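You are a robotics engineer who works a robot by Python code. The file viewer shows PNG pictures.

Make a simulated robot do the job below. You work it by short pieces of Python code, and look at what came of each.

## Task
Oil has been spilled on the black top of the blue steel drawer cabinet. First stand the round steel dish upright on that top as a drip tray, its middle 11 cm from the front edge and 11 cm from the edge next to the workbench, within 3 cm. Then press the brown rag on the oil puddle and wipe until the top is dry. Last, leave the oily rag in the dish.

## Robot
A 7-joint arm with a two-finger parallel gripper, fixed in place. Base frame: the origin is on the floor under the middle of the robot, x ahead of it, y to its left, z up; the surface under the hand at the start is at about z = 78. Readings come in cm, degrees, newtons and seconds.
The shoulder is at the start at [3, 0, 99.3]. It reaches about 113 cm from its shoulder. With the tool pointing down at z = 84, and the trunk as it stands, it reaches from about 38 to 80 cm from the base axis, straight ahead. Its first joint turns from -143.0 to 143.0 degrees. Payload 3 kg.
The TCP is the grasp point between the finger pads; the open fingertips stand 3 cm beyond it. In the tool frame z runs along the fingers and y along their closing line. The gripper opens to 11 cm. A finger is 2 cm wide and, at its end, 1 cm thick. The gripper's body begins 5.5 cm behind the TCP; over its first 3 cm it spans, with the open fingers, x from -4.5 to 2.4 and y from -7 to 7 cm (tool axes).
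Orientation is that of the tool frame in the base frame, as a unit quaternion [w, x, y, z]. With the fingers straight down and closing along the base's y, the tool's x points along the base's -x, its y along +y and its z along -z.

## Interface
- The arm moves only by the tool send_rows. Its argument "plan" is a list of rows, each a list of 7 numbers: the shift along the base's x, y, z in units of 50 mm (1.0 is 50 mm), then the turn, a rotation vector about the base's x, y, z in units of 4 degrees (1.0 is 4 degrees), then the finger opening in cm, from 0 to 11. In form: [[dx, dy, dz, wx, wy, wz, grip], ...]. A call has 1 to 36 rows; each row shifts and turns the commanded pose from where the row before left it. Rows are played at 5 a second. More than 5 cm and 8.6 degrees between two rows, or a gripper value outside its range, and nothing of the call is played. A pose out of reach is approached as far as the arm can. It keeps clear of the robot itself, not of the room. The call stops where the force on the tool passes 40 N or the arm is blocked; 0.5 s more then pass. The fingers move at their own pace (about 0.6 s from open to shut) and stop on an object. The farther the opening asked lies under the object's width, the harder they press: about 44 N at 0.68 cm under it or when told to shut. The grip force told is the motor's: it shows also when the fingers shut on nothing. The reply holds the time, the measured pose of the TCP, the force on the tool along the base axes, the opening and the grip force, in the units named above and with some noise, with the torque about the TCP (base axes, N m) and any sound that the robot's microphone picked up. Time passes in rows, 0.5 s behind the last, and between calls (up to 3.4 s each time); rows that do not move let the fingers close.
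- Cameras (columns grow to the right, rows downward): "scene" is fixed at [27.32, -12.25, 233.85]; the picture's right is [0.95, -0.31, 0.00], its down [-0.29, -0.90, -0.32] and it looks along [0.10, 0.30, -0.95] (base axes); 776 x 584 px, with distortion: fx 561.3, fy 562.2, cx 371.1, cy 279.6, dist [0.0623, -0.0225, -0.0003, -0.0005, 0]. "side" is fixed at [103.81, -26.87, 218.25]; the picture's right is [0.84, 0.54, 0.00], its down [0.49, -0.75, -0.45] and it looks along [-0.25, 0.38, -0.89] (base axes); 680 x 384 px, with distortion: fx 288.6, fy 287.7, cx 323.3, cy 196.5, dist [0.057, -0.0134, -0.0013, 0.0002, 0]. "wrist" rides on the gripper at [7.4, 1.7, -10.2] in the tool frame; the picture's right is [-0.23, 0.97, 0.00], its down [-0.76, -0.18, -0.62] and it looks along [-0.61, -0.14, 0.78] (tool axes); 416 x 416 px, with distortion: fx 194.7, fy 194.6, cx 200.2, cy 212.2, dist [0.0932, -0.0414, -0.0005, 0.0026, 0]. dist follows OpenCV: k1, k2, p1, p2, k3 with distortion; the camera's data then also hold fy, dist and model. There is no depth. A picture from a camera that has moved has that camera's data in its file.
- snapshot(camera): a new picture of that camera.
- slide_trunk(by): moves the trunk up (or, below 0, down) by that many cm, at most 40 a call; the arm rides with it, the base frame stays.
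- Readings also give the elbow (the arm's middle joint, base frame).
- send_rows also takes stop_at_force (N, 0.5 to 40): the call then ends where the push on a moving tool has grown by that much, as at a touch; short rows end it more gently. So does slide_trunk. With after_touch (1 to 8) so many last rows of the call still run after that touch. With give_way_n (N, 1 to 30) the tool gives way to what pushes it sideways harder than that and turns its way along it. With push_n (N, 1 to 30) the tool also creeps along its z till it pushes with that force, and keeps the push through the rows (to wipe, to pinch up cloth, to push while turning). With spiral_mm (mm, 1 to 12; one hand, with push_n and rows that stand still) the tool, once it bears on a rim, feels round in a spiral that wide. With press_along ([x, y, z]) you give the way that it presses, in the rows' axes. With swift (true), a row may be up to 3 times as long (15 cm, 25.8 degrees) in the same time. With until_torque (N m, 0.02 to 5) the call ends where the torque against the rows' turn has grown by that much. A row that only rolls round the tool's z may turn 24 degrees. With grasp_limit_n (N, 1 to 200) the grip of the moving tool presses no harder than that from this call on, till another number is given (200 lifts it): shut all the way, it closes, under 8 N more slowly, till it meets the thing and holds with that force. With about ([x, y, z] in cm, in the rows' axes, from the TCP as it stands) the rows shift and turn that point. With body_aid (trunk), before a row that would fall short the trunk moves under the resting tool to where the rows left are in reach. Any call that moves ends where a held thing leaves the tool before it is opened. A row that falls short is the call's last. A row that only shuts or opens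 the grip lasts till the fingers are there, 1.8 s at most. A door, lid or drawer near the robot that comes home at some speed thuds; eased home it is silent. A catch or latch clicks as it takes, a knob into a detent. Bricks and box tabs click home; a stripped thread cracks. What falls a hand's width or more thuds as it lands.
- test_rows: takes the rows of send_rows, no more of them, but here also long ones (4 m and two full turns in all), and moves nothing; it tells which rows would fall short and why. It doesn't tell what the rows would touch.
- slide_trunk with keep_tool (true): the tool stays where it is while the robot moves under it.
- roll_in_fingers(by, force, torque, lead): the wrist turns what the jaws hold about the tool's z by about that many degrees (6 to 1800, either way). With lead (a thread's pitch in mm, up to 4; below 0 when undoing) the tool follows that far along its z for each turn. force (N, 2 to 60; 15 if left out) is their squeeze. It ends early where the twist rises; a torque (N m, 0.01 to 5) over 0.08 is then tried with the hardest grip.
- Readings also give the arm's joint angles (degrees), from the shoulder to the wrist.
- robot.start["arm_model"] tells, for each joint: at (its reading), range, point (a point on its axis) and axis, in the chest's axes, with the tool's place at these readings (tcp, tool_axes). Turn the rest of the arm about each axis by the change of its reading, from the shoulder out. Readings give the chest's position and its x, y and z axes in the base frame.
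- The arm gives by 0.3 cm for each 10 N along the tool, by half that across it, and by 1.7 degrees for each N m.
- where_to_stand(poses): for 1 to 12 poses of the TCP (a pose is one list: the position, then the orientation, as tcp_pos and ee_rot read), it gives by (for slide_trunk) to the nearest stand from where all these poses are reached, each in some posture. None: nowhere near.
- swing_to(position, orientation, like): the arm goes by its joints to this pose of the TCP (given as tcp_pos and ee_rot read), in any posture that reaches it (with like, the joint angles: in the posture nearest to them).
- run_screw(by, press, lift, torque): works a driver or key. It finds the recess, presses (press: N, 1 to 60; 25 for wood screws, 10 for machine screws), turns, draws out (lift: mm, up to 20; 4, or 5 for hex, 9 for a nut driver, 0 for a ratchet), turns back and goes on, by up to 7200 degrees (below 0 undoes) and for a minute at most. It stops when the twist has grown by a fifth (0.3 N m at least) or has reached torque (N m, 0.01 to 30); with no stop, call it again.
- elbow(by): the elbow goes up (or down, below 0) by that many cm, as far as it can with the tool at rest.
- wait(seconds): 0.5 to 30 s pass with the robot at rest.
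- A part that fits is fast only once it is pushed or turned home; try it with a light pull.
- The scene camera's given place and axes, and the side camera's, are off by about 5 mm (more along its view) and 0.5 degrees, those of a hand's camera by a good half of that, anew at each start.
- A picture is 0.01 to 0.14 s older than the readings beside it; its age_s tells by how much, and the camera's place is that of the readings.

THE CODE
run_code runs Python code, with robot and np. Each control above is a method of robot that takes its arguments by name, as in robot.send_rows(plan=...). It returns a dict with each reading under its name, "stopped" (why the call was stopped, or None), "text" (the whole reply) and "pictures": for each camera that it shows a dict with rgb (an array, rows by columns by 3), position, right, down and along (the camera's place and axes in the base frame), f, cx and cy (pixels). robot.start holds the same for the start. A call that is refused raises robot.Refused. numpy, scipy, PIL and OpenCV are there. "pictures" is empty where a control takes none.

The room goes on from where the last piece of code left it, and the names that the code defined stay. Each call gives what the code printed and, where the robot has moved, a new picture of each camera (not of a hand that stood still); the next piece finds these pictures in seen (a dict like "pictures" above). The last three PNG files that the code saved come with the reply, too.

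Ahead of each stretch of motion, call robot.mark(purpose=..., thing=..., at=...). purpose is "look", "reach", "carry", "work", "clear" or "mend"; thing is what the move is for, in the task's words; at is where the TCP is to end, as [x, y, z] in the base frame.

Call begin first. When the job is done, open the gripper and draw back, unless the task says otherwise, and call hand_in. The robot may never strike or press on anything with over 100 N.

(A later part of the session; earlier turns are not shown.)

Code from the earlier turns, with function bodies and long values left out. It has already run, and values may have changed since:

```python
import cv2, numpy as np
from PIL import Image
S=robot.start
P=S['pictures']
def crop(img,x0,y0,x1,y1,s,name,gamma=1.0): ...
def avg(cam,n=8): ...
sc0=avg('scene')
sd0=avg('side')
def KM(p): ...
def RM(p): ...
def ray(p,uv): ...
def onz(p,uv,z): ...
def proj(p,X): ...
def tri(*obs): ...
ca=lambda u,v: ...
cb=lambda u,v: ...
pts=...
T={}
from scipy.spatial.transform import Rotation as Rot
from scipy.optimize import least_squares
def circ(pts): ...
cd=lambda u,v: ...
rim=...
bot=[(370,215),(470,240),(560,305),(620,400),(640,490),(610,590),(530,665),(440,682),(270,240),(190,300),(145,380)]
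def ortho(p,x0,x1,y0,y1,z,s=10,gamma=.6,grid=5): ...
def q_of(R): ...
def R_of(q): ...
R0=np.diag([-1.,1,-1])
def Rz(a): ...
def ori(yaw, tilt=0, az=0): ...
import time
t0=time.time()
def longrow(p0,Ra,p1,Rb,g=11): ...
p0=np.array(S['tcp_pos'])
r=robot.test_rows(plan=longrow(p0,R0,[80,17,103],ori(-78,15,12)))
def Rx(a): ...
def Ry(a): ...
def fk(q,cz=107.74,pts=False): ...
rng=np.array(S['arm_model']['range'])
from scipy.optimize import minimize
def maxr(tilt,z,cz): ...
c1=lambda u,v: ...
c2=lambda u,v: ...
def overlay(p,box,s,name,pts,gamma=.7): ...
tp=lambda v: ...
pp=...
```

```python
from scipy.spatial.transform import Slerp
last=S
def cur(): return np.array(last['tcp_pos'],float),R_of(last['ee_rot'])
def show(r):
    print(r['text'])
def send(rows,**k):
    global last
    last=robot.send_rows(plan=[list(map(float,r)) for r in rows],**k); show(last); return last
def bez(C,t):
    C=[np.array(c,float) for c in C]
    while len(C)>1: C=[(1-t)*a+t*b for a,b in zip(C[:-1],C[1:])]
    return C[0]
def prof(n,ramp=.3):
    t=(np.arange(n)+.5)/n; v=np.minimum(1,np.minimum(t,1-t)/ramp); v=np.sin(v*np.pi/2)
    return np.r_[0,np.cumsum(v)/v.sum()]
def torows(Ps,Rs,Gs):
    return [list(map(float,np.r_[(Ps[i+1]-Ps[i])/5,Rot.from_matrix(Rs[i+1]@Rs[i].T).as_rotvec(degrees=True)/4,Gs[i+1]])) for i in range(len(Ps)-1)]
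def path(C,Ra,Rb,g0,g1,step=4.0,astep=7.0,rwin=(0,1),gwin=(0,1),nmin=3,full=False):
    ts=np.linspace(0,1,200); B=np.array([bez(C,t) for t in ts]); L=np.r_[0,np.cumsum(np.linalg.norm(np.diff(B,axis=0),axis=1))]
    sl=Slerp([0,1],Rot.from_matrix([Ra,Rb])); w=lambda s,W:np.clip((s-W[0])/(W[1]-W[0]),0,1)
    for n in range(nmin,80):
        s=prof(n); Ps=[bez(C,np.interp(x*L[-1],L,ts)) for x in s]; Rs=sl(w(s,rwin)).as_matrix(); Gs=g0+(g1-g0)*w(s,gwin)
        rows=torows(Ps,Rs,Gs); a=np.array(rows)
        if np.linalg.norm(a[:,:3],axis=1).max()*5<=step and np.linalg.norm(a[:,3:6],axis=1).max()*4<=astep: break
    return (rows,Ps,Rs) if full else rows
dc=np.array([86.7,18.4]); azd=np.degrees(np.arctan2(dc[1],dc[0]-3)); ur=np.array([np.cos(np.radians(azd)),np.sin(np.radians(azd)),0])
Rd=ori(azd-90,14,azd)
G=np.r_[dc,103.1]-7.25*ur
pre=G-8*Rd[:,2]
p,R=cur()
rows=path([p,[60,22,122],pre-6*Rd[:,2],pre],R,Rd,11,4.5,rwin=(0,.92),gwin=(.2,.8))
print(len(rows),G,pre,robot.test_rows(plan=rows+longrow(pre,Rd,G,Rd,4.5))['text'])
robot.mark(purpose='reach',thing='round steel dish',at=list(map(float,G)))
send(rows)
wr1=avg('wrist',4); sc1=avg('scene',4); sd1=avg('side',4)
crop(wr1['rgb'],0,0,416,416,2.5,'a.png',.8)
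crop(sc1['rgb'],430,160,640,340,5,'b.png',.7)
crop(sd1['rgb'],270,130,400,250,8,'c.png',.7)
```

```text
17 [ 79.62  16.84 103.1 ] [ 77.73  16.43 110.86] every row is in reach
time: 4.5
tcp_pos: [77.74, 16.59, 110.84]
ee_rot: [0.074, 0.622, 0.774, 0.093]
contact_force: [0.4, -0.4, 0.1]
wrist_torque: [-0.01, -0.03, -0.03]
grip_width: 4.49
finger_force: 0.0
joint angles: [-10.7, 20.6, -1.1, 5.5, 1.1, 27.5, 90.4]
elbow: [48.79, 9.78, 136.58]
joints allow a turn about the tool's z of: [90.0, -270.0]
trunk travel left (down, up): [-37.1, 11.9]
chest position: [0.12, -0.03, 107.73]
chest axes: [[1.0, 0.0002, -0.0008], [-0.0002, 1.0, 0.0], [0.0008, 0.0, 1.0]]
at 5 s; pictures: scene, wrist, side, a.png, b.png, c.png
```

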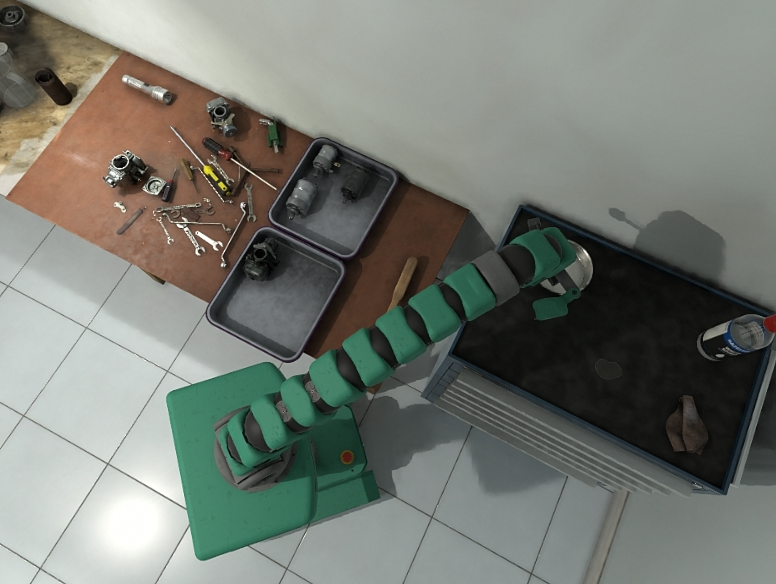

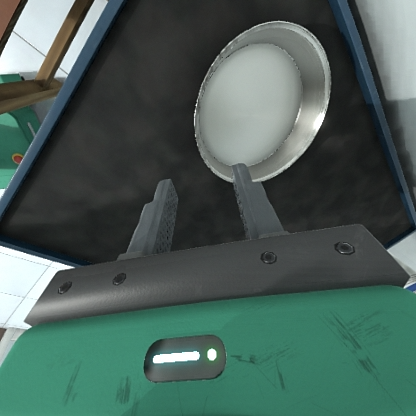

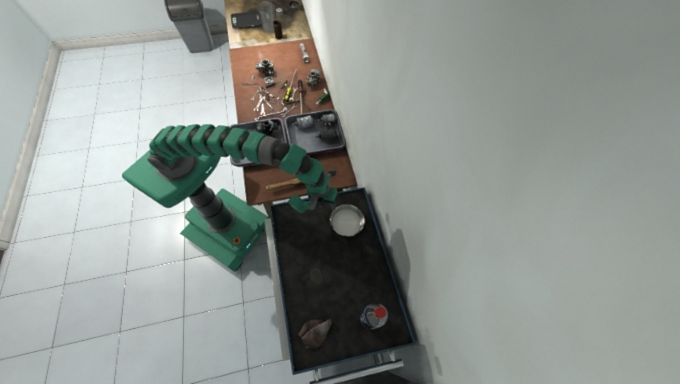

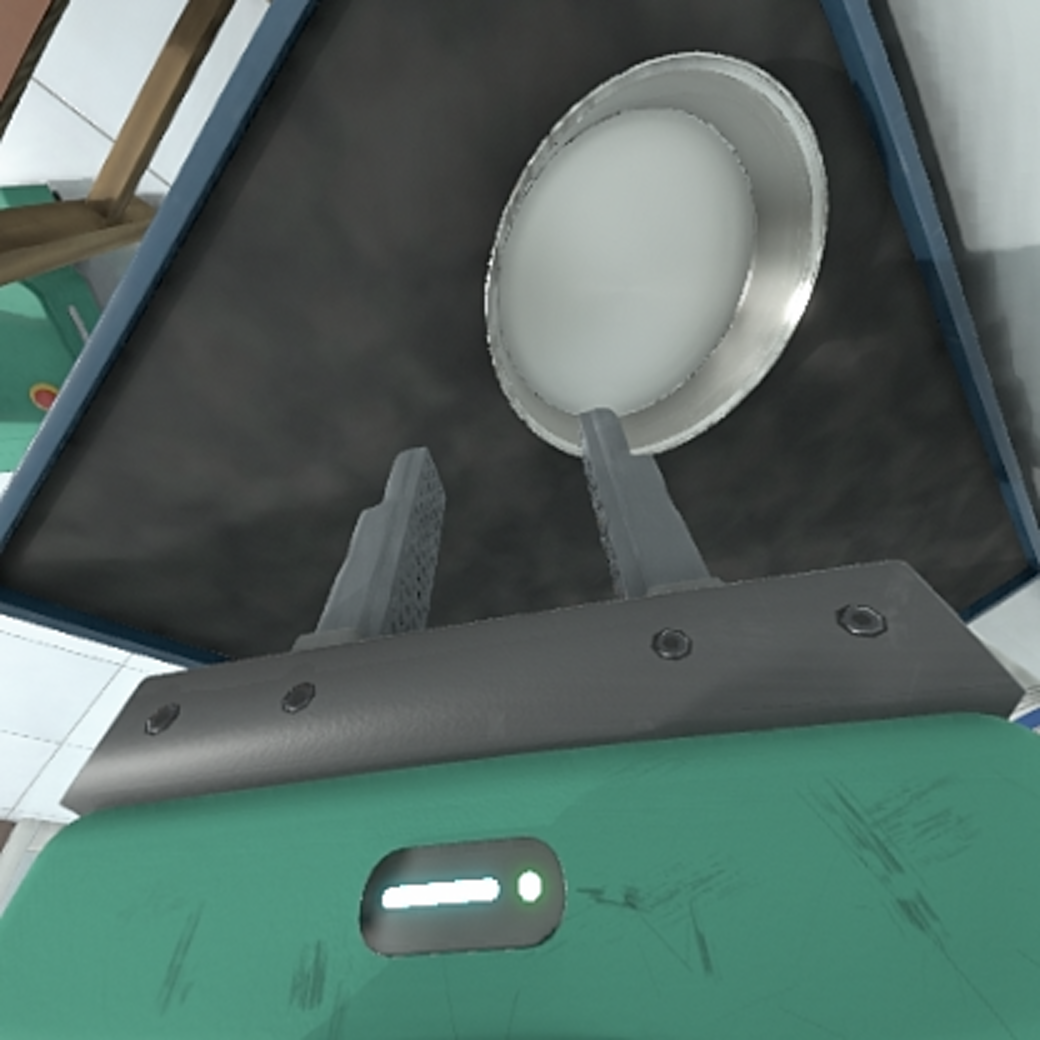

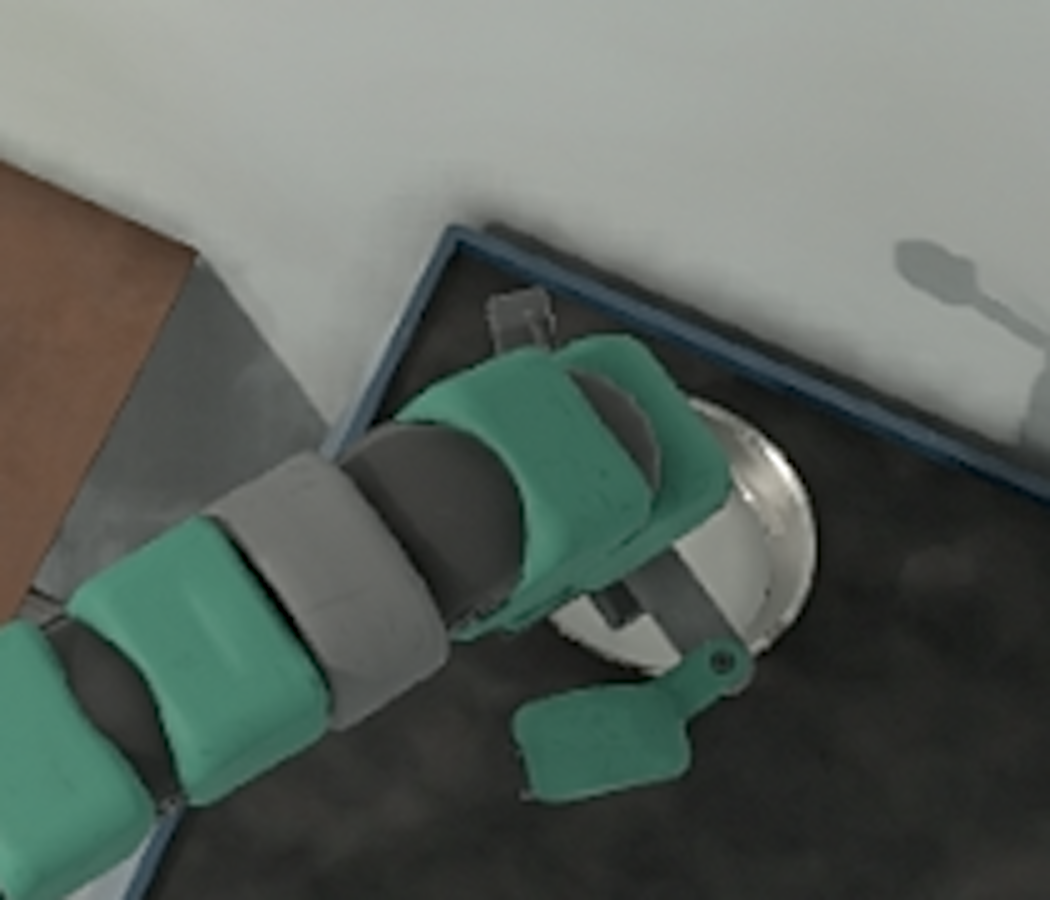

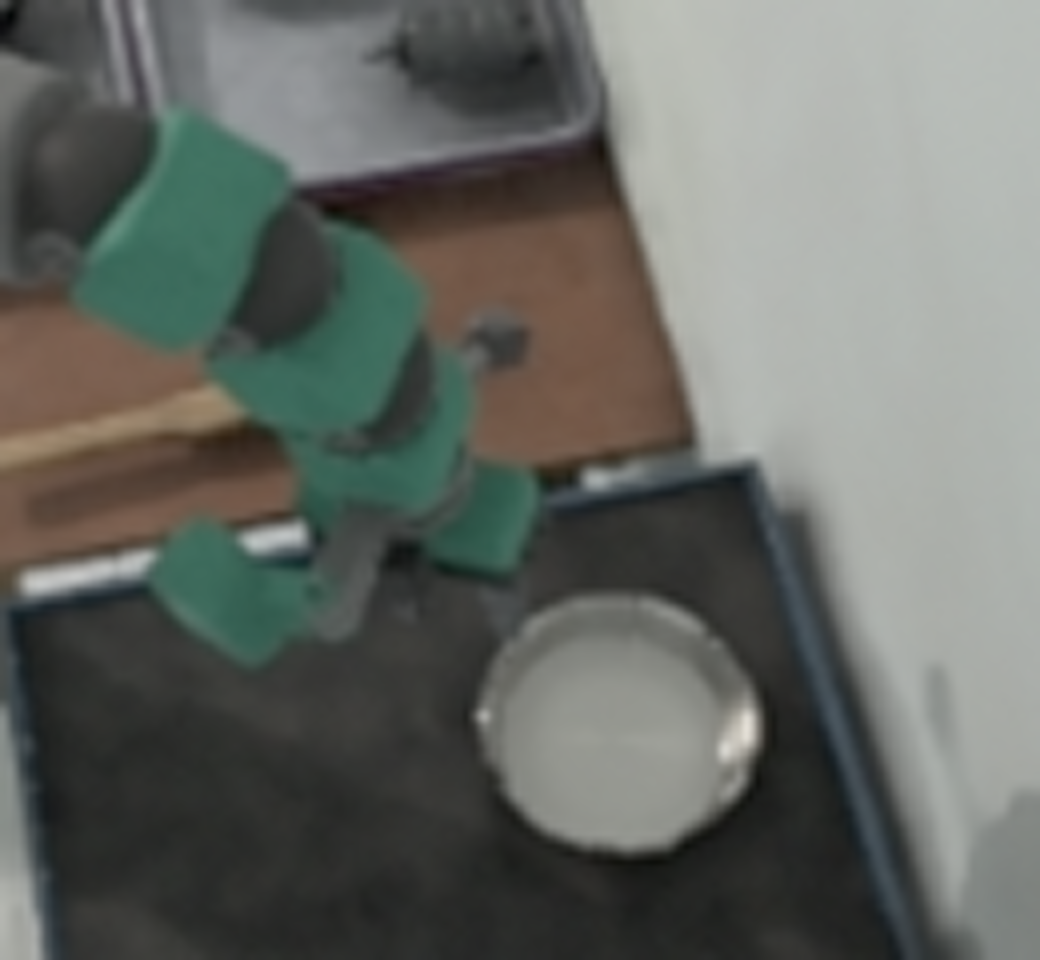

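```python
cw=lambda u,v:((u+.5)/2.5-.5,(v+.5)/2.5-.5)
rimw=[(695,51),(750,63),(800,108),(822,160),(828,210),(820,270),(795,330),(750,388),(700,430),(660,451),(570,455),(525,425),(495,370),(485,310),(492,250),(515,190),(550,130),(600,82),(650,58)]
botw=[(660,109),(710,124),(745,170),(756,220),(748,280),(722,342),(680,388),(630,414),(560,410),(520,375),(499,300),(512,230),(560,150),(610,118)]
cs=lambda u,v:(320+(u+.5)/16-.5,195+(v+.5)/16-.5)
rims=[(430,142),(550,170),(650,250),(710,350),(722,430),(695,540),(620,610),(540,662),(440,670),(330,648),(240,590),(180,500),(155,400),(190,280),(270,190),(350,152)]
for z in (101.5,102,102.5,103,103.5): print(z,circ([onz(wr1,cw(*q),z) for q in rimw]),circ([onz(sc0,cd(*q),z) for q in rim]),circ([onz(sd0,cs(*q),z) for q in rims]))
for z in (98,98.5,99,99.5): print(z,circ([onz(wr1,cw(*q),z) for q in botw]),circ([onz(sc0,cd(*q),z) for q in bot]))
for z in (99,99.5,100):
    e1=[onz(wr1,cw(*q),z) for q in [(272,0),(140,245),(0,505)]]; e2=[onz(wr1,cw(*q),z) for q in [(868,0),(955,255),(1035,490)]]
    print(z,[round((e[0]-e[1])/2**.5,2) for e in e1],[round((e[0]+e[1])/2**.5,2) for e in e2])
print({k:((T[k][0]-T[k][1])/2**.5,(T[k][0]+T[k][1])/2**.5) for k in ('FL','BL','FR')})
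Image.fromarray(ortho(wr1,45,135,-45,45,99)).save('a.png')
p,R=cur()
e1=lambda u,v:(430+(u+.5)/5-.5,160+(v+.5)/5-.5); e2=lambda u,v:(270+(u+.5)/8-.5,130+(v+.5)/8-.5)
for a,b in [((522,322),(497,340)),((602,742),(228,592)),((722,661),(315,592))]:
    X,e=tri((sc1,e1(*a)),(sd1,e2(*b))); print(X,e,R.T@(X-p))
```

```text
101.5 (array([86.34, 19.22]), np.float64(7.03), np.float64(0.063)) (array([87.4 , 18.86]), np.float64(7.55), np.float64(0.041)) (array([86.29, 18.97]), np.float64(7.72), np.float64(0.095))
102 (array([86.06, 19.32]), np.float64(6.85), np.float64(0.061)) (array([87.17, 18.75]), np.float64(7.53), np.float64(0.041)) (array([86.37, 18.78]), np.float64(7.68), np.float64(0.095))
102.5 (array([85.78, 19.43]), np.float64(6.68), np.float64(0.059)) (array([86.95, 18.63]), np.float64(7.5), np.float64(0.04)) (array([86.44, 18.58]), np.float64(7.65), np.float64(0.094))
103 (array([85.5 , 19.54]), np.float64(6.5), np.float64(0.058)) (array([86.72, 18.51]), np.float64(7.47), np.float64(0.04)) (array([86.52, 18.38]), np.float64(7.62), np.float64(0.094))
103.5 (array([85.22, 19.65]), np.float64(6.32), np.float64(0.056)) (array([86.49, 18.39]), np.float64(7.44), np.float64(0.04)) (array([86.59, 18.19]), np.float64(7.58), np.float64(0.093))
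98 (array([86.81, 19.01]), np.float64(6.15), np.float64(0.032)) (array([87.71, 19.  ]), np.float64(6.29), np.float64(0.097))
98.5 (array([86.56, 19.1 ]), np.float64(6.02), np.float64(0.032)) (array([87.49, 18.88]), np.float64(6.27), np.float64(0.096))
99 (array([86.31, 19.2 ]), np.float64(5.89), np.float64(0.031)) (array([87.27, 18.77]), np.float64(6.24), np.float64(0.096))
99.5 (array([86.07, 19.29]), np.float64(5.76), np.float64(0.03)) (array([87.05, 18.65]), np.float64(6.22), np.float64(0.096))
99 [np.float64(32.64), np.float64(32.72), np.float64(32.9)] [np.float64(86.46), np.float64(86.65), np.float64(87.2)]
99.5 [np.float64(32.73), np.float64(32.81), np.float64(32.99)] [np.float64(86.09), np.float64(86.27), np.float64(86.81)]
100 [np.float64(32.82), np.float64(32.9), np.float64(33.07)] [np.float64(85.71), np.float64(85.89), np.float64(86.42)]
{'FL': (np.float64(32.77911093785645), np.float64(42.494436081411955)), 'BL': (np.float64(32.96611560473648), np.float64(86.63241392950292)), 'FR': (np.float64(98.94012071701333), np.float64(42.2601389105012))}
[ 74.99  23.56 124.88] [0.18, 0.18] [  7.42   2.16 -13.92]
[ 71.44   6.1  123.4 ] [0.01, 0.01] [ -8.87  -5.21 -14.2 ]
[ 75.84   7.05 126.89] [0.08, 0.08] [ -8.89  -0.01 -16.53]
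at 5 s; pictures: a.png
```

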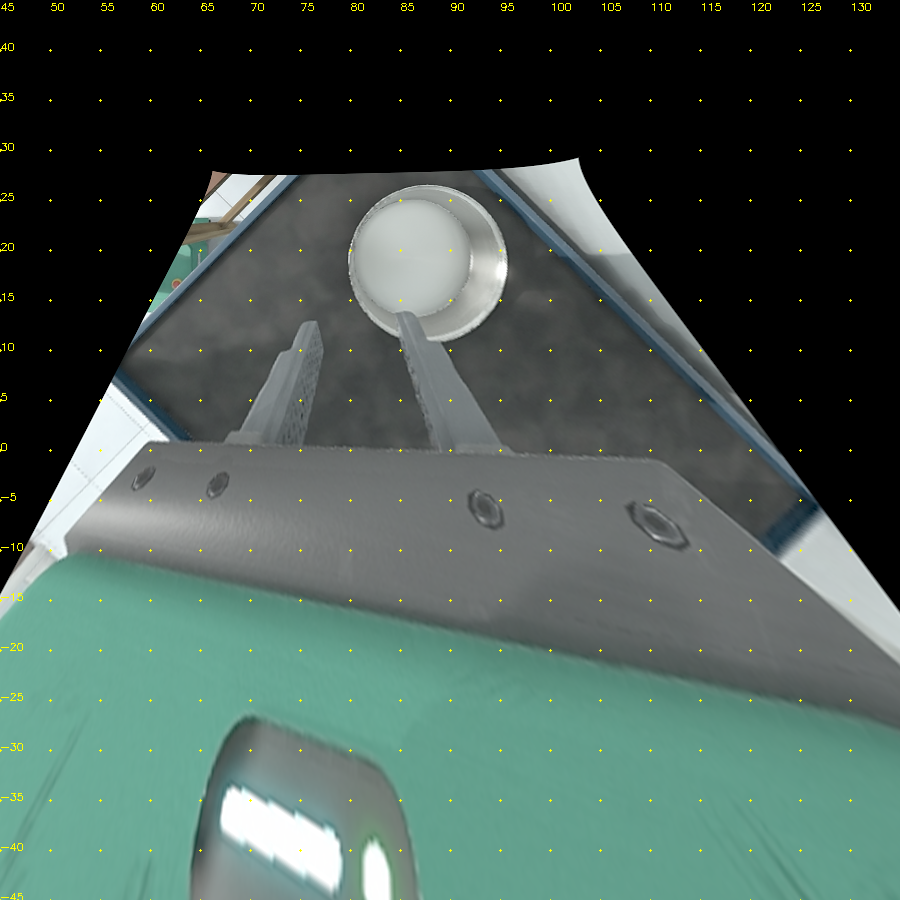

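```python
def adj(p,d):
    q=dict(p); Rm=RM(p); dR=Rot.from_rotvec(np.radians(d[3:])).as_matrix()
    q['position']=np.array(p['position'])+Rm.T@d[:3]; Rn=dR@Rm; q['right'],q['down'],q['along']=Rn; return q
crop(wr1['rgb'],0,190,110,290,9,'a.png',.6); crop(wr1['rgb'],320,150,416,290,7,'b.png',.6)
p1,R1=cur()
def uvc(X,th): 
    c,s=np.cos(np.radians(th)),np.sin(np.radians(th)); return np.array([X[0]*c+X[1]*s,-X[0]*s+X[1]*c])
def res(x):
    A,B,W=adj(sc0,x[0:6]),adj(sd0,x[6:12]),adj(wr1,x[12:18]); r=[]
    sg=np.array([.4,.4,.8,.35,.35,.35]); r+=list(x[0:6]/sg)+list(x[6:12]/sg)+list(x[12:18]/(sg*.55))
    c=x[18:20]; zr,rr,zb,rb,zl,th,uL,uR,vF,vB=x[20:30]
    r+=[(np.linalg.norm(onz(W,cw(*q),zr)[:2]-c)-rr-.04)/.1 for q in rimw]
    r+=[(np.linalg.norm(onz(A,cd(*q),zr)[:2]-c)-rr-.1)/.15 for q in rim]
    r+=[(np.linalg.norm(onz(B,cs(*q),zr)[:2]-c)-rr-.2)/.25 for q in rims]
    r+=[(np.linalg.norm(onz(W,cw(*q),zb)[:2]-c)-rb)/.1 for q in botw]
    r+=[(np.linalg.norm(onz(A,cd(*q),zb)[:2]-c)-rb)/.2 for q in bot]
    for k,uv in [('BL',(uL,vB)),('FL',(uL,vF)),('FR',(uR,vF))]:
        r+=list((uvc(onz(A,ca(*pts[k][0]),zl),th)-uv)/.25)+list((uvc(onz(B,cb(*pts[k][1]),zl),th)-uv)/.3)
    r+=list((uvc(onz(B,cb(828,868),zl),th)-(uR,vB))/.3)
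    r+=[(uvc(onz(W,cw(*q),zl),th)[0]-uL)/.15 for q in [(272,0),(140,245),(0,505)]]
    r+=[(uvc(onz(W,cw(*q),zl),th)[1]-vB)/.3 for q in [(868,0),(955,255),(1035,490)]]
    r+=[(uvc(onz(W,cw(*q),zl),th)[1]-vF)/.3 for q in [(0,613),(180,667)]]
    r+=list((proj(A,x[30:33])[0]-ca(*pts['pud'][0]))/.7)+list((proj(B,x[30:33])[0]-cb(*pts['pud'][1]))/.7)
    piv=np.array([x[33],0,x[34]])
    r+=list((proj(A,p1+R1@piv)[0]-e1(722,661))/1)+list((proj(B,p1+R1@piv)[0]-e2(315,592))/1)+list((proj(A,p0+R0@piv)[0]-c1(647,262))/1)
    return np.array(r)
x0=np.r_[np.zeros(18),86.9,19,101,7.4,98,6.2,99,-45,32.8,99,42.4,86.6,88,-8,98,-8.9,-16.5]
sol=least_squares(res,x0); x=sol.x; sd=np.sqrt(np.diag(np.linalg.inv(sol.jac.T@sol.jac)))
print(x[:18].reshape(3,6)); print(x[18:]); print(sd[18:]); print(sol.fun[-36:], (sol.fun**2).sum())
print(proj(wr1,[p1+R1@np.array(v) for v in [(1,-2.25,3),(1,2.25,3)]])*2.5)
```

```text
[[-0.07  0.06 -0.11  0.18  0.24  0.28]
 [ 0.22  0.19 -0.09  0.23 -0.17  0.06]
 [ 0.08 -0.   -0.25  0.03  0.09 -0.08]]
[ 87.08  19.05 100.39   7.48  97.69   6.29  97.32 -44.76  32.65  99.99
  42.24  87.74  88.57  -7.79  96.45  -8.61 -14.48]
[0.2  0.24 0.37 0.04 0.39 0.05 0.42 0.23 0.33 0.48 0.3  0.33 0.31 0.3
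 0.71 0.22 0.57]
[-0.24 -0.22 -0.44  0.08  0.54 -1.21  1.15 -0.76  0.04  0.23  1.12  1.08
 -0.08 -0.84 -0.08 -0.29  0.17 -0.23 -0.86 -0.67  0.06  0.07  0.46  1.91
  0.16 -0.23  0.01  0.06  0.07 -0.07  0.58 -0.04  0.5   0.29 -0.39 -0.13] 37.476533062966325
[[422.42 435.43]
 [571.04 402.97]]
at 5 s; pictures: a.png, b.png
```

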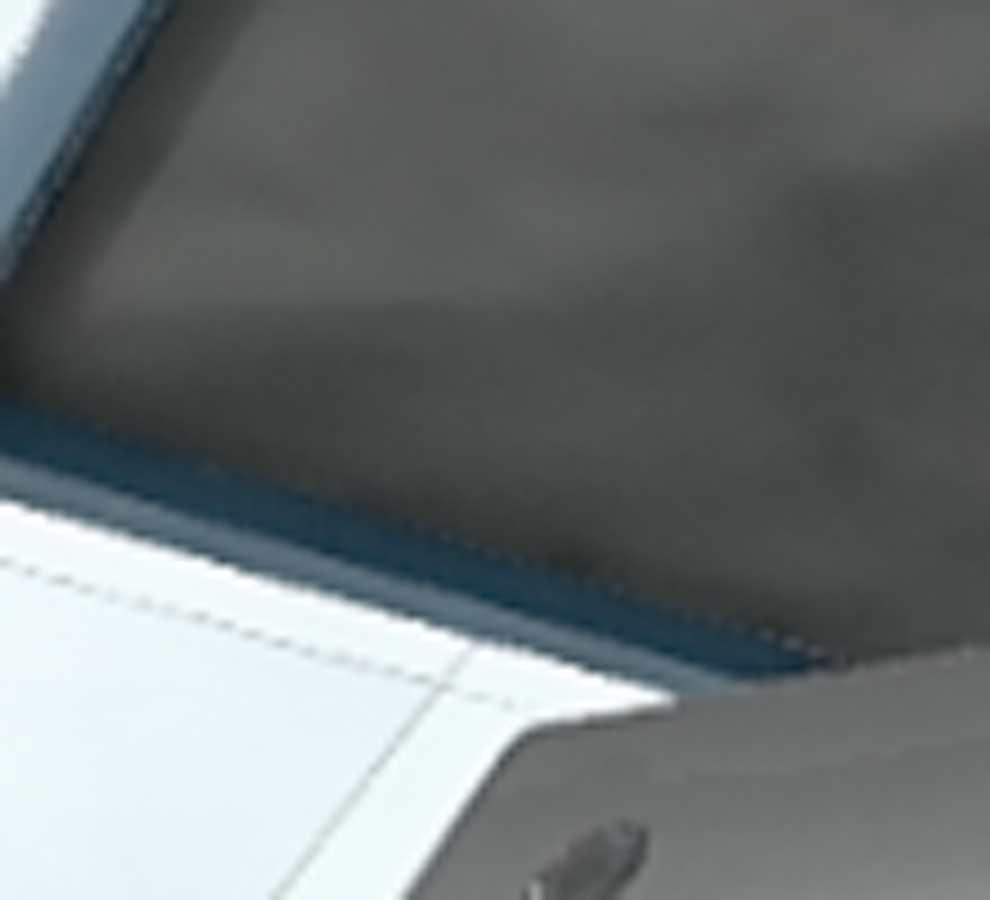

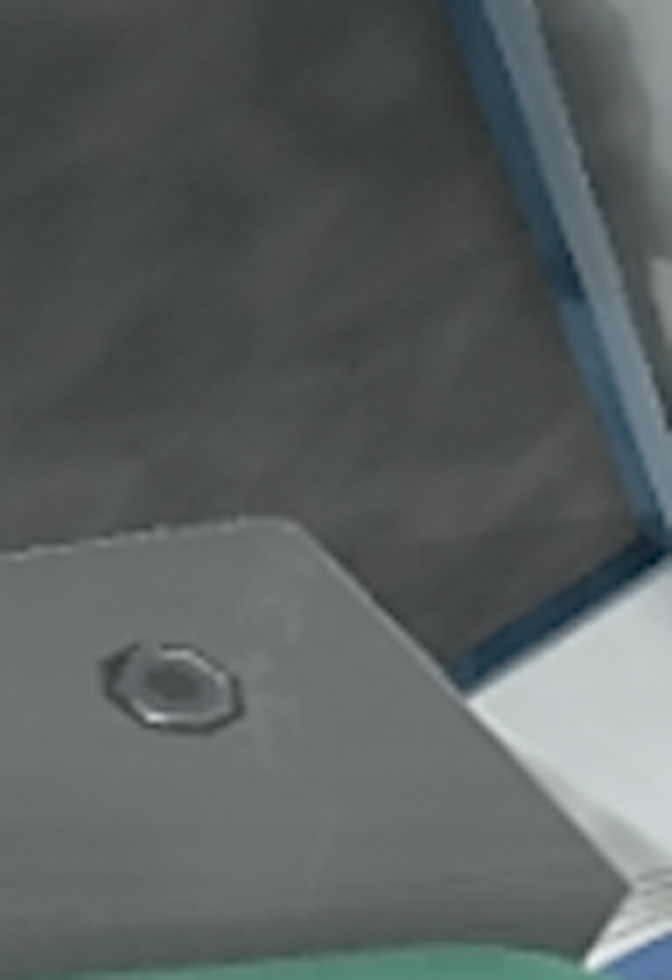

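```python
dA,dB,dW=x[0:6].copy(),x[6:12].copy(),x[12:18].copy(); cab=x[24:30].copy()
dc=np.array([86.95,19.0])
tip=np.r_[dc,98.4]-6.65*ur; G=tip-3*Rd[:,2]
p,R=cur()
rows=path([p,G-4*Rd[:,2],G],R,Rd,4.5,3.0,step=2.2)
robot.mark(purpose='reach',thing='round steel dish',at=list(map(float,G)))
send(rows)
if np.linalg.norm(last['contact_force'])<3 and not last['stopped']:
    wr2=last['pictures'].get('wrist')
    send([[0,0,0,0,0,0,0]],grasp_limit_n=35)
    if wr2: crop(wr2['rgb'],0,0,416,416,2.5,'a.png',.8)
wr3=avg('wrist',3); crop(wr3['rgb'],0,0,416,416,2.5,'b.png',.8)
```

```text
time: 6.2
tcp_pos: [79.89, 17.32, 101.31]
ee_rot: [0.078, 0.621, 0.774, 0.093]
contact_force: [-0.7, -0.7, -0.1]
wrist_torque: [0.03, 0.0, 0.0]
grip_width: 3.13
finger_force: 0.1
joint angles: [-10.9, 23.2, -1.3, 5.9, 0.5, 24.3, 91.0]
elbow: [51.38, 10.88, 130.05]
joints allow a turn about the tool's z of: [90.0, -270.0]
trunk travel left (down, up): [-37.1, 11.9]
chest position: [0.12, -0.03, 107.73]
chest axes: [[1.0, 0.0002, -0.0008], [-0.0002, 1.0, 0.0], [0.0008, 0.0, 1.0]]
time: 7.8
tcp_pos: [79.84, 17.46, 101.76]
ee_rot: [0.085, 0.618, 0.775, 0.106]
contact_force: [-1.1, 4.0, 4.8]
mean force: [0.34, 0.84, 1.96]
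wrist_torque: [0.21, -0.7, 0.29]
grip_width: 0.33
finger_force: 43.9
joint angles: [-10.9, 22.6, -1.3, 6.8, 0.9, 23.1, 90.4]
elbow: [50.79, 10.78, 130.77]
joints allow a turn about the tool's z of: [90.0, -270.0]
trunk travel left (down, up): [-37.1, 11.9]
chest position: [0.08, -0.02, 107.73]
chest axes: [[1.0, 0.0001, -0.0005], [-0.0001, 1.0, -0.0001], [0.0005, 0.0001, 1.0]]
at 8 s; pictures: scene, wrist, side, b.png
```

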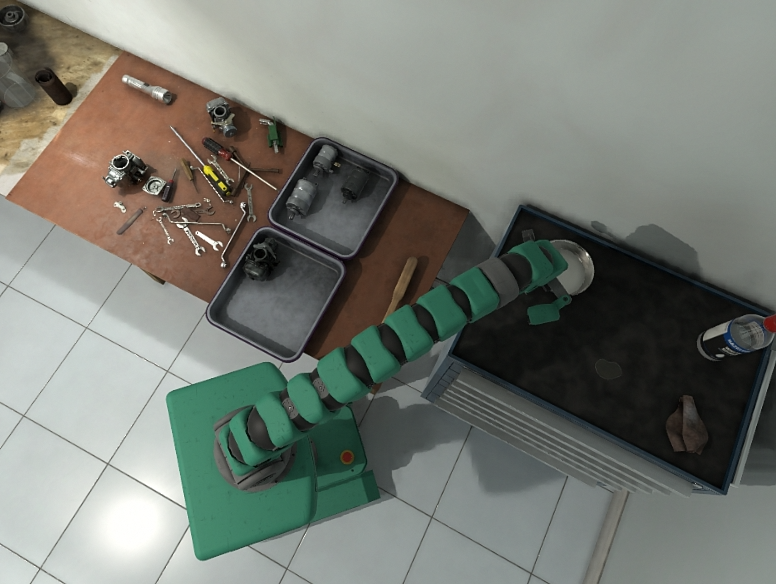

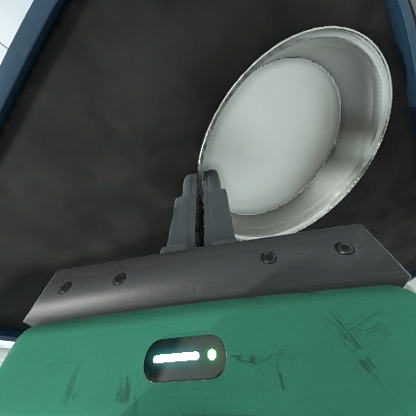

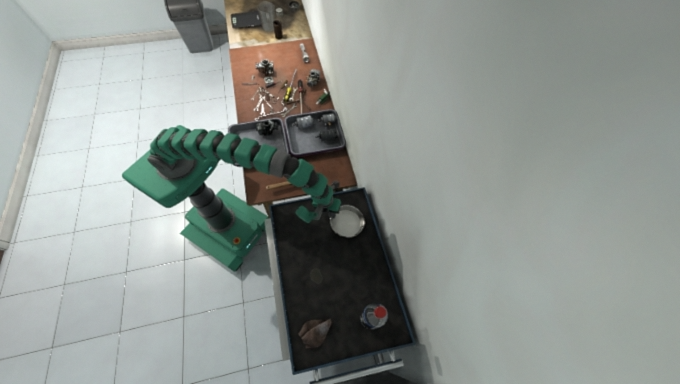

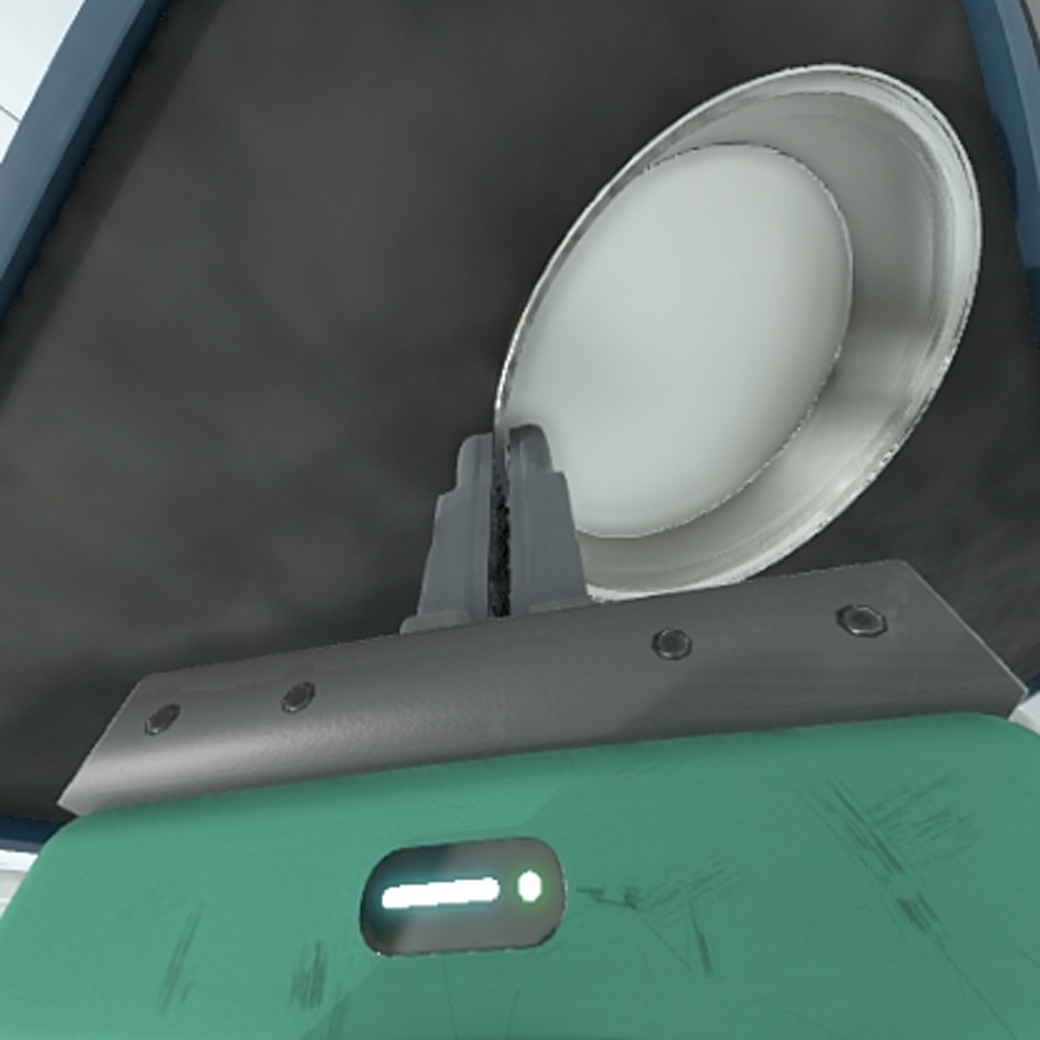

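```python
from scipy.ndimage import map_coordinates, gaussian_filter
def onplane(p,uv,c,n):
    o,d=ray(p,uv); return o+d*((c-o)@n)/(d@n)
def fitdish(W,rimp,botp,c0):
    def f(y):
        c=y[:3]; n=np.array([y[3],y[4],1]); n/=np.linalg.norm(n); cb_=c-2.7*n
        return [np.linalg.norm(onplane(W,cw(*q),c,n)-c)-7.5 for q in rimp]+[np.linalg.norm(onplane(W,cw(*q),cb_,n)-cb_)-6.29 for q in botp]
    s=least_squares(f,np.r_[c0,0,0]); n=np.r_[s.x[3:],1]; n/=np.linalg.norm(n)
    print('centre',s.x[:3],'tilt deg',np.degrees(s.x[3:]),'rms',np.std(s.fun)); return s.x[:3],n
rim3=[(830,64),(890,77),(940,112),(972,170),(982,240),(970,320),(938,400),(890,467),(820,532),(750,577),(600,601),(494,420),(503,365),(535,285),(590,205),(660,138),(740,85),(785,70)]
bot3=[(738,142),(790,157),(832,200),(852,270),(840,345),(800,425),(745,485),(680,525),(620,537),(580,532),(680,155)]
c3,n3=fitdish(adj(wr3,dW),rim3,bot3,[87,19,100.4])
c_,n_=fitdish(adj(wr1,dW),rimw,botw,[87,19,100.4])
zl,th,uL,uR,vF,vB=cab
def xy(u,v):
    c,s=np.cos(np.radians(th)),np.sin(np.radians(th)); return np.array([u*c-v*s,u*s+v*c])
tgt=xy(uL+11.3,vF+11.3); print(tgt)
print(robot.snapshot(camera='wrist')['text'])
```

```text
centre [ 87.35  18.84 100.57] tilt deg [ 1.01 -0.85] rms 0.12455501655825035
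centre [ 87.06  19.02 100.42] tilt deg [ 0.04 -0.44] rms 0.05465927727389539
[68.9   7.07]
taken
at 8 s; pictures: none, as the robot has not moved
```

```python
p,R=cur()
Rd2=ori(azd-90,17,azd)
end=p+np.r_[tgt-c3[:2],1.6]
rows=path([p,p+[0,0,6],end+[0,0,4],end],Rd,Rd2,0,0,step=2.8)
print(len(rows),end,robot.test_rows(plan=rows)['text'])
robot.mark(purpose='carry',thing='round steel dish',at=[float(end[0]),float(end[1]),101.3])
send(rows)
wr4=avg('wrist',3); crop(wr4['rgb'],0,0,416,416,2.5,'a.png',.8)
```

```text
12 [ 61.4    5.69 103.36] every row is in reach
time: 10.0
tcp_pos: [65.4, 8.13, 105.48]
ee_rot: [0.09, 0.621, 0.77, 0.113]
contact_force: [-0.3, -0.5, -0.4]
wrist_torque: [-0.02, 0.01, 0.02]
grip_width: 0.01
finger_force: 23.2
joint angles: [-7.8, 11.9, 1.1, 21.6, 0.0, 13.8, 83.9]
elbow: [39.72, 4.26, 143.01]
joints allow a turn about the tool's z of: [100.0, -270.0]
trunk travel left (down, up): [-37.1, 11.9]
chest position: [0.11, -0.04, 107.72]
chest axes: [[1.0, 0.0, -0.0008], [0.0, 1.0, 0.0001], [0.0008, -0.0001, 1.0]]
stopped in row 9: the held thing left the tool; the commanded pose is now the measured one
at 10 s; pictures: scene, wrist, side, a.png
```

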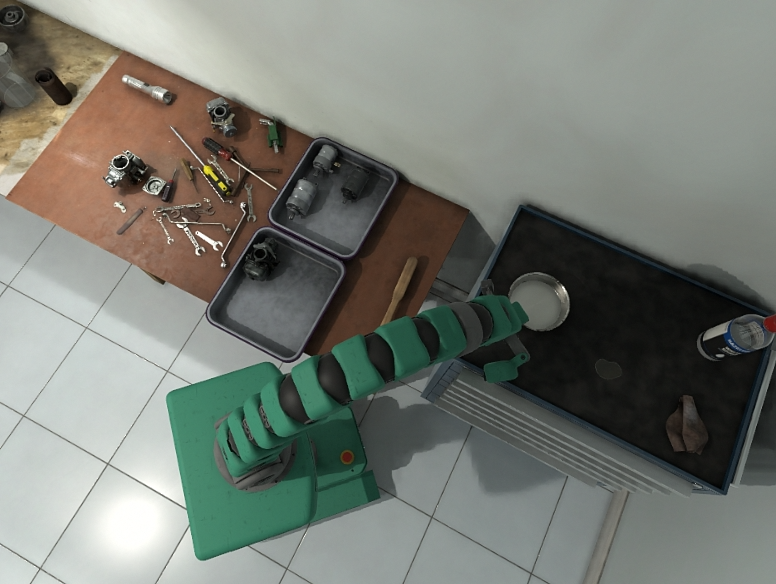

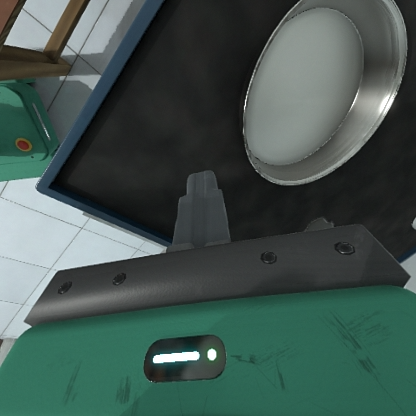

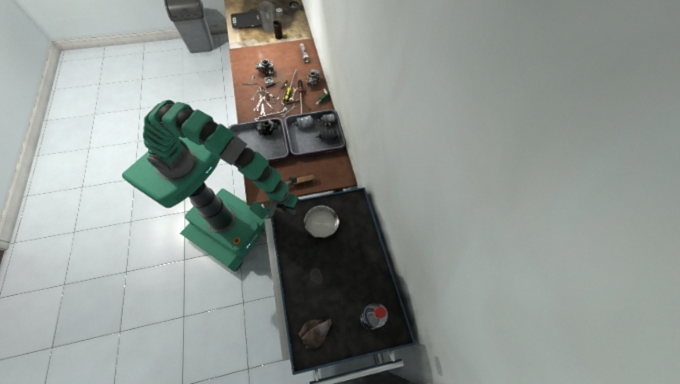

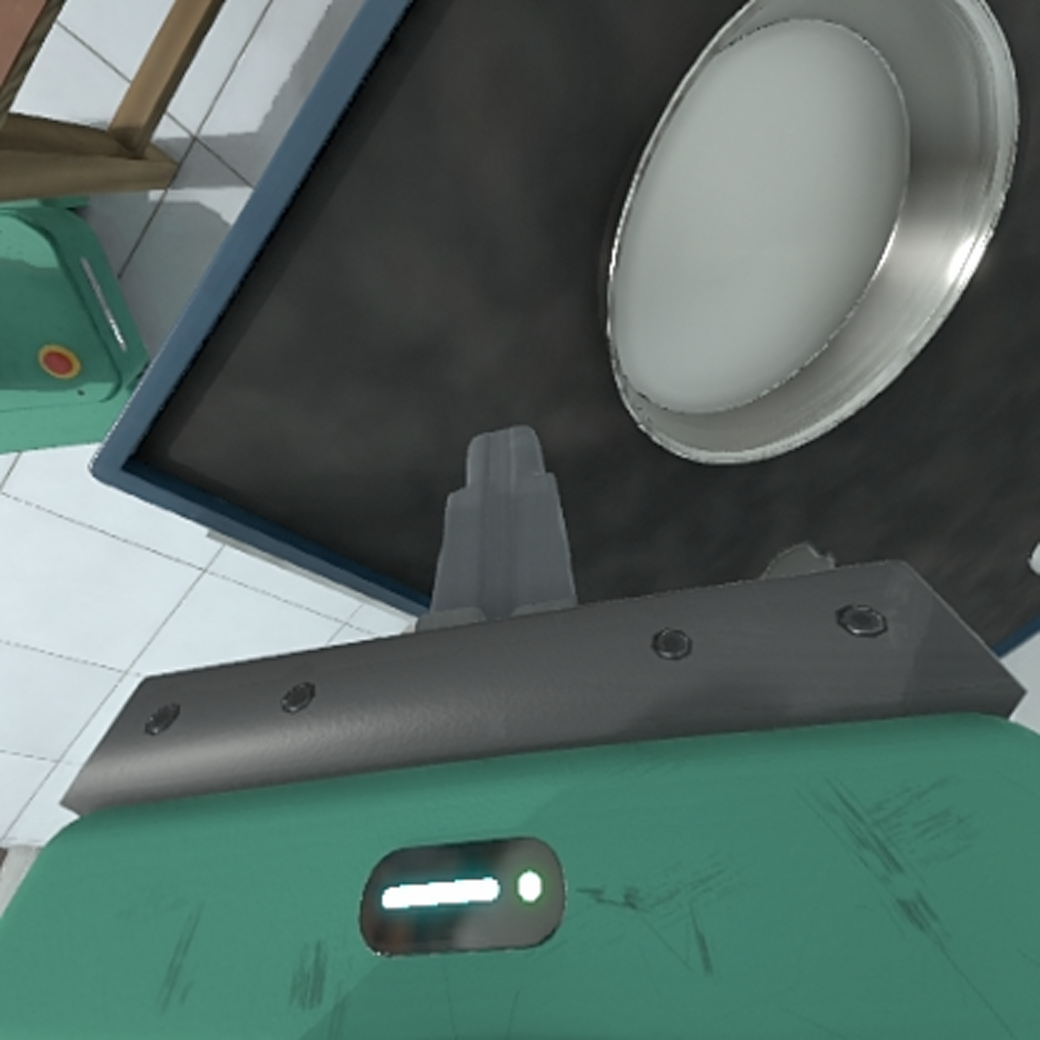

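```python
rim4=[(742,0),(690,68),(645,150),(615,240),(605,320),(615,390),(650,440),(715,464),(790,450),(870,398),(940,322),(995,225),(1018,130),(1012,55),(988,0)]
bot4=[(810,18),(860,35),(895,80),(909,160),(895,235),(850,315),(790,380),(715,412),(660,402),(625,365),(740,42)]
W4=adj(wr4,dW)
c4,n4=fitdish(W4,rim4,bot4,[78,12,100.4])
for z in (100,100.4,100.8): print(z,circ([onz(W4,cw(*q),z) for q in rim4]))
for z in (97.3,97.7,98.1): print(z,circ([onz(W4,cw(*q),z) for q in bot4]))
for z in (96,96.5,97,97.3,97.6): print(z,'outer',uvc(onz(W4,cw(88,473),z),th),'innertop',uvc(onz(W4,cw(120,467),z),th),'innerbot',uvc(onz(W4,cw(138,455),z),th))
print(cab)
sc4=avg('scene',4); sd4=avg('side',4)
Image.fromarray(np.hstack([ortho(adj(sc4,dA),60,95,-5,30,100.4,14),ortho(adj(sd4,dB),60,95,-5,30,100.4,14),ortho(W4,60,95,-5,30,100.4,14)])).save('a.png')
crop(wr4['rgb'],230,0,416,200,5,'b.png',.7)
crop(wr3['rgb'],160,130,260,260,8,'c.png',.7)
```

```text
centre [ 77.95  12.42 100.29] tilt deg [ 0.2  -0.19] rms 0.07593205817328255
100 (array([78.23, 12.38]), np.float64(7.66), np.float64(0.052))
100.4 (array([77.84, 12.45]), np.float64(7.47), np.float64(0.051))
100.8 (array([77.44, 12.52]), np.float64(7.27), np.float64(0.05))
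97.3 (array([78.22, 12.39]), np.float64(6.3), np.float64(0.064))
97.7 (array([77.88, 12.45]), np.float64(6.17), np.float64(0.062))
98.1 (array([77.54, 12.51]), np.float64(6.03), np.float64(0.061))
96 outer [32.53 41.51] innertop [33.21 42.3 ] innerbot [33.46 43.08]
96.5 outer [32.56 41.84] innertop [33.23 42.61] innerbot [33.47 43.37]
97 outer [32.59 42.17] innertop [33.24 42.92] innerbot [33.48 43.66]
97.3 outer [32.61 42.37] innertop [33.25 43.11] innerbot [33.48 43.84]
97.6 outer [32.63 42.57] innertop [33.26 43.29] innerbot [33.49 44.01]
[ 97.32 -44.76  32.65  99.99  42.24  87.74]
at 10 s; pictures: a.png, b.png, c.png
```

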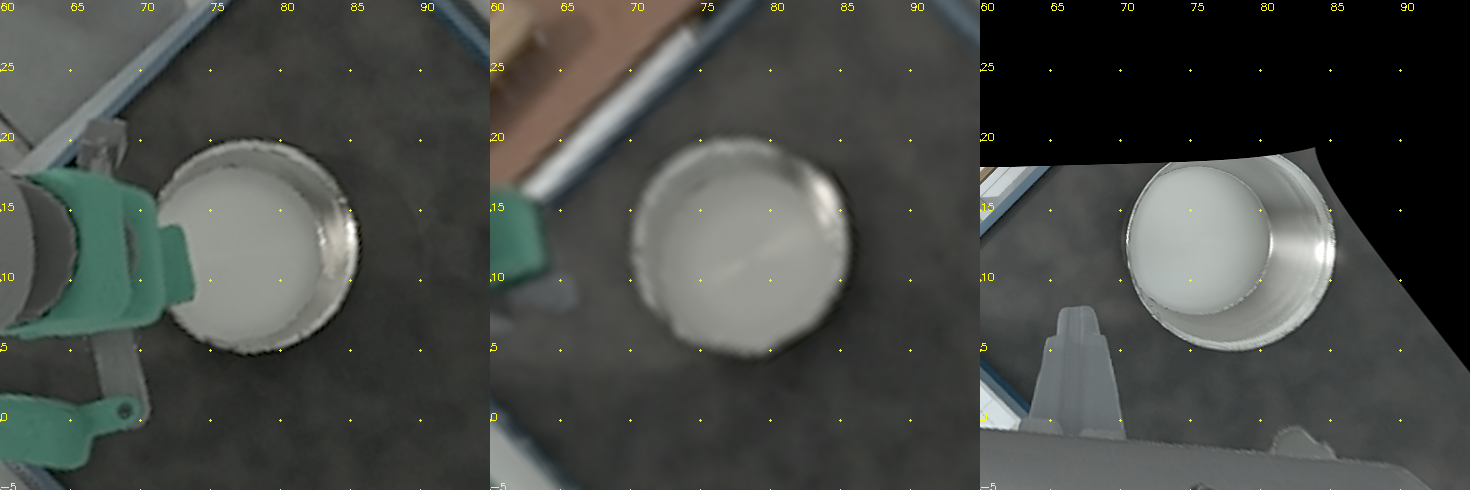

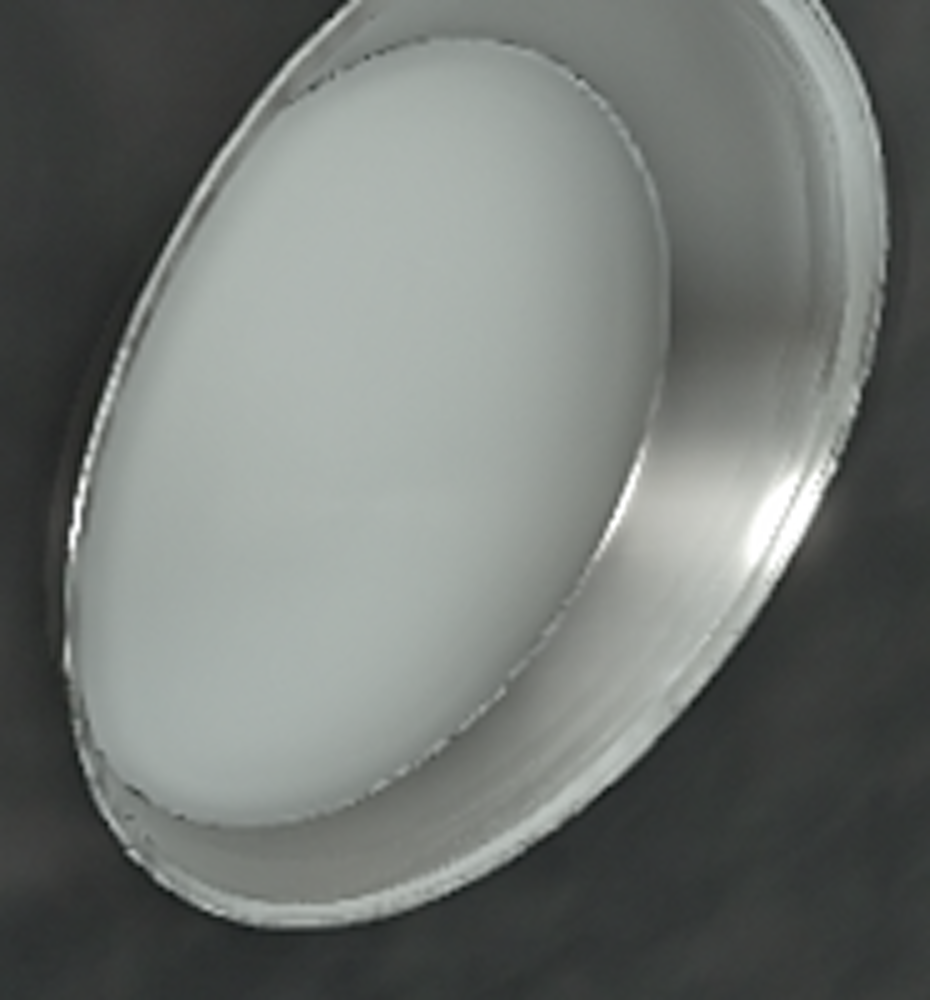

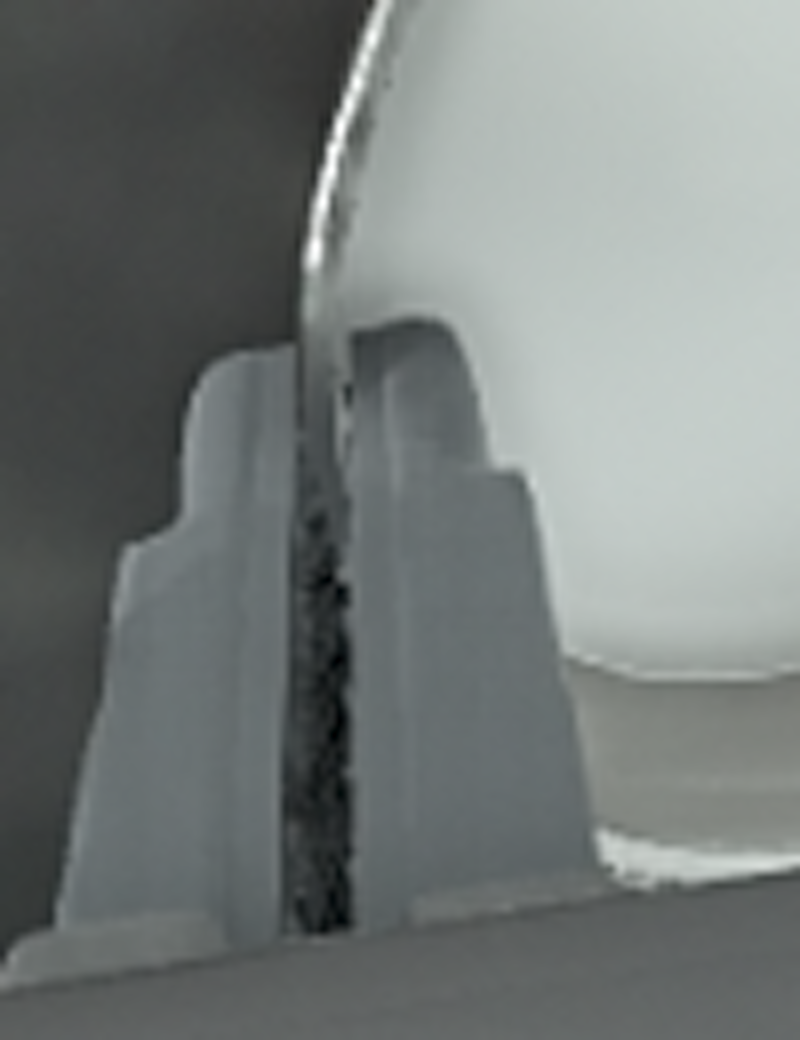

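```python
dc=np.array([77.85,12.45])
Rd3=ori(azd-90,23,azd)
tip=np.r_[dc,97.9]-6.4*ur; G2=tip-3*Rd3[:,2]
p,R=cur()
rows,Ps,Rs=path([p,G2-6*Rd3[:,2],G2-5*Rd3[:,2],G2],R,Rd3,3.0,3.0,step=1.5,rwin=(0,.7),full=True)
for a,b in zip(Ps,Rs):
    t=a+b@np.array([0,1.5,3]); print(round(np.linalg.norm(t[:2]-dc),1),round(t[2],1),end=' | ')
print(robot.test_rows(plan=rows)['text'])
robot.mark(purpose='mend',thing='round steel dish',at=list(map(float,G2)))
send(rows,grasp_limit_n=200)
if np.linalg.norm(last['contact_force'])<3 and not last['stopped']:
    send([[0,0,0,0,0,0,0]])
wr5=avg('wrist',3); crop(wr5['rgb'],0,0,416,416,2.5,'b.png',.8)
```

```text
10.9 103.0 | 10.5 103.1 | 9.3 103.3 | 8.0 103.1 | 7.0 102.3 | 6.2 101.2 | 5.6 99.9 | 5.2 98.9 | 5.0 98.5 | every row is in reach
time: 11.9
tcp_pos: [70.29, 10.79, 100.73]
ee_rot: [0.125, 0.615, 0.764, 0.153]
contact_force: [0.0, 0.0, 0.3]
wrist_torque: [0.0, -0.03, -0.02]
grip_width: 3.0
finger_force: 0.1
joint angles: [-9.0, 14.7, 0.4, 20.7, 1.6, 10.2, 84.8]
elbow: [43.44, 6.17, 138.16]
joints allow a turn about the tool's z of: [100.0, -270.0]
trunk travel left (down, up): [-37.1, 11.9]
chest position: [0.11, -0.02, 107.73]
chest axes: [[1.0, 0.0, -0.0007], [0.0, 1.0, -0.0001], [0.0007, 0.0001, 1.0]]
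time: 13.4
tcp_pos: [70.24, 10.63, 100.81]
ee_rot: [0.123, 0.614, 0.765, 0.15]
contact_force: [-0.6, 0.0, -1.0]
mean force: [0.01, 0.2, -0.13]
wrist_torque: [-0.04, 0.25, -0.03]
grip_width: 0.2
finger_force: 43.9
joint angles: [-8.9, 14.7, 0.4, 20.6, 1.6, 10.4, 84.8]
elbow: [43.27, 6.23, 138.4]
joints allow a turn about the tool's z of: [100.0, -270.0]
trunk travel left (down, up): [-37.1, 11.9]
chest position: [0.11, -0.03, 107.73]
chest axes: [[1.0, 0.0, -0.0008], [0.0, 1.0, 0.0], [0.0008, 0.0, 1.0]]
at 13 s; pictures: scene, wrist, side, b.png
```

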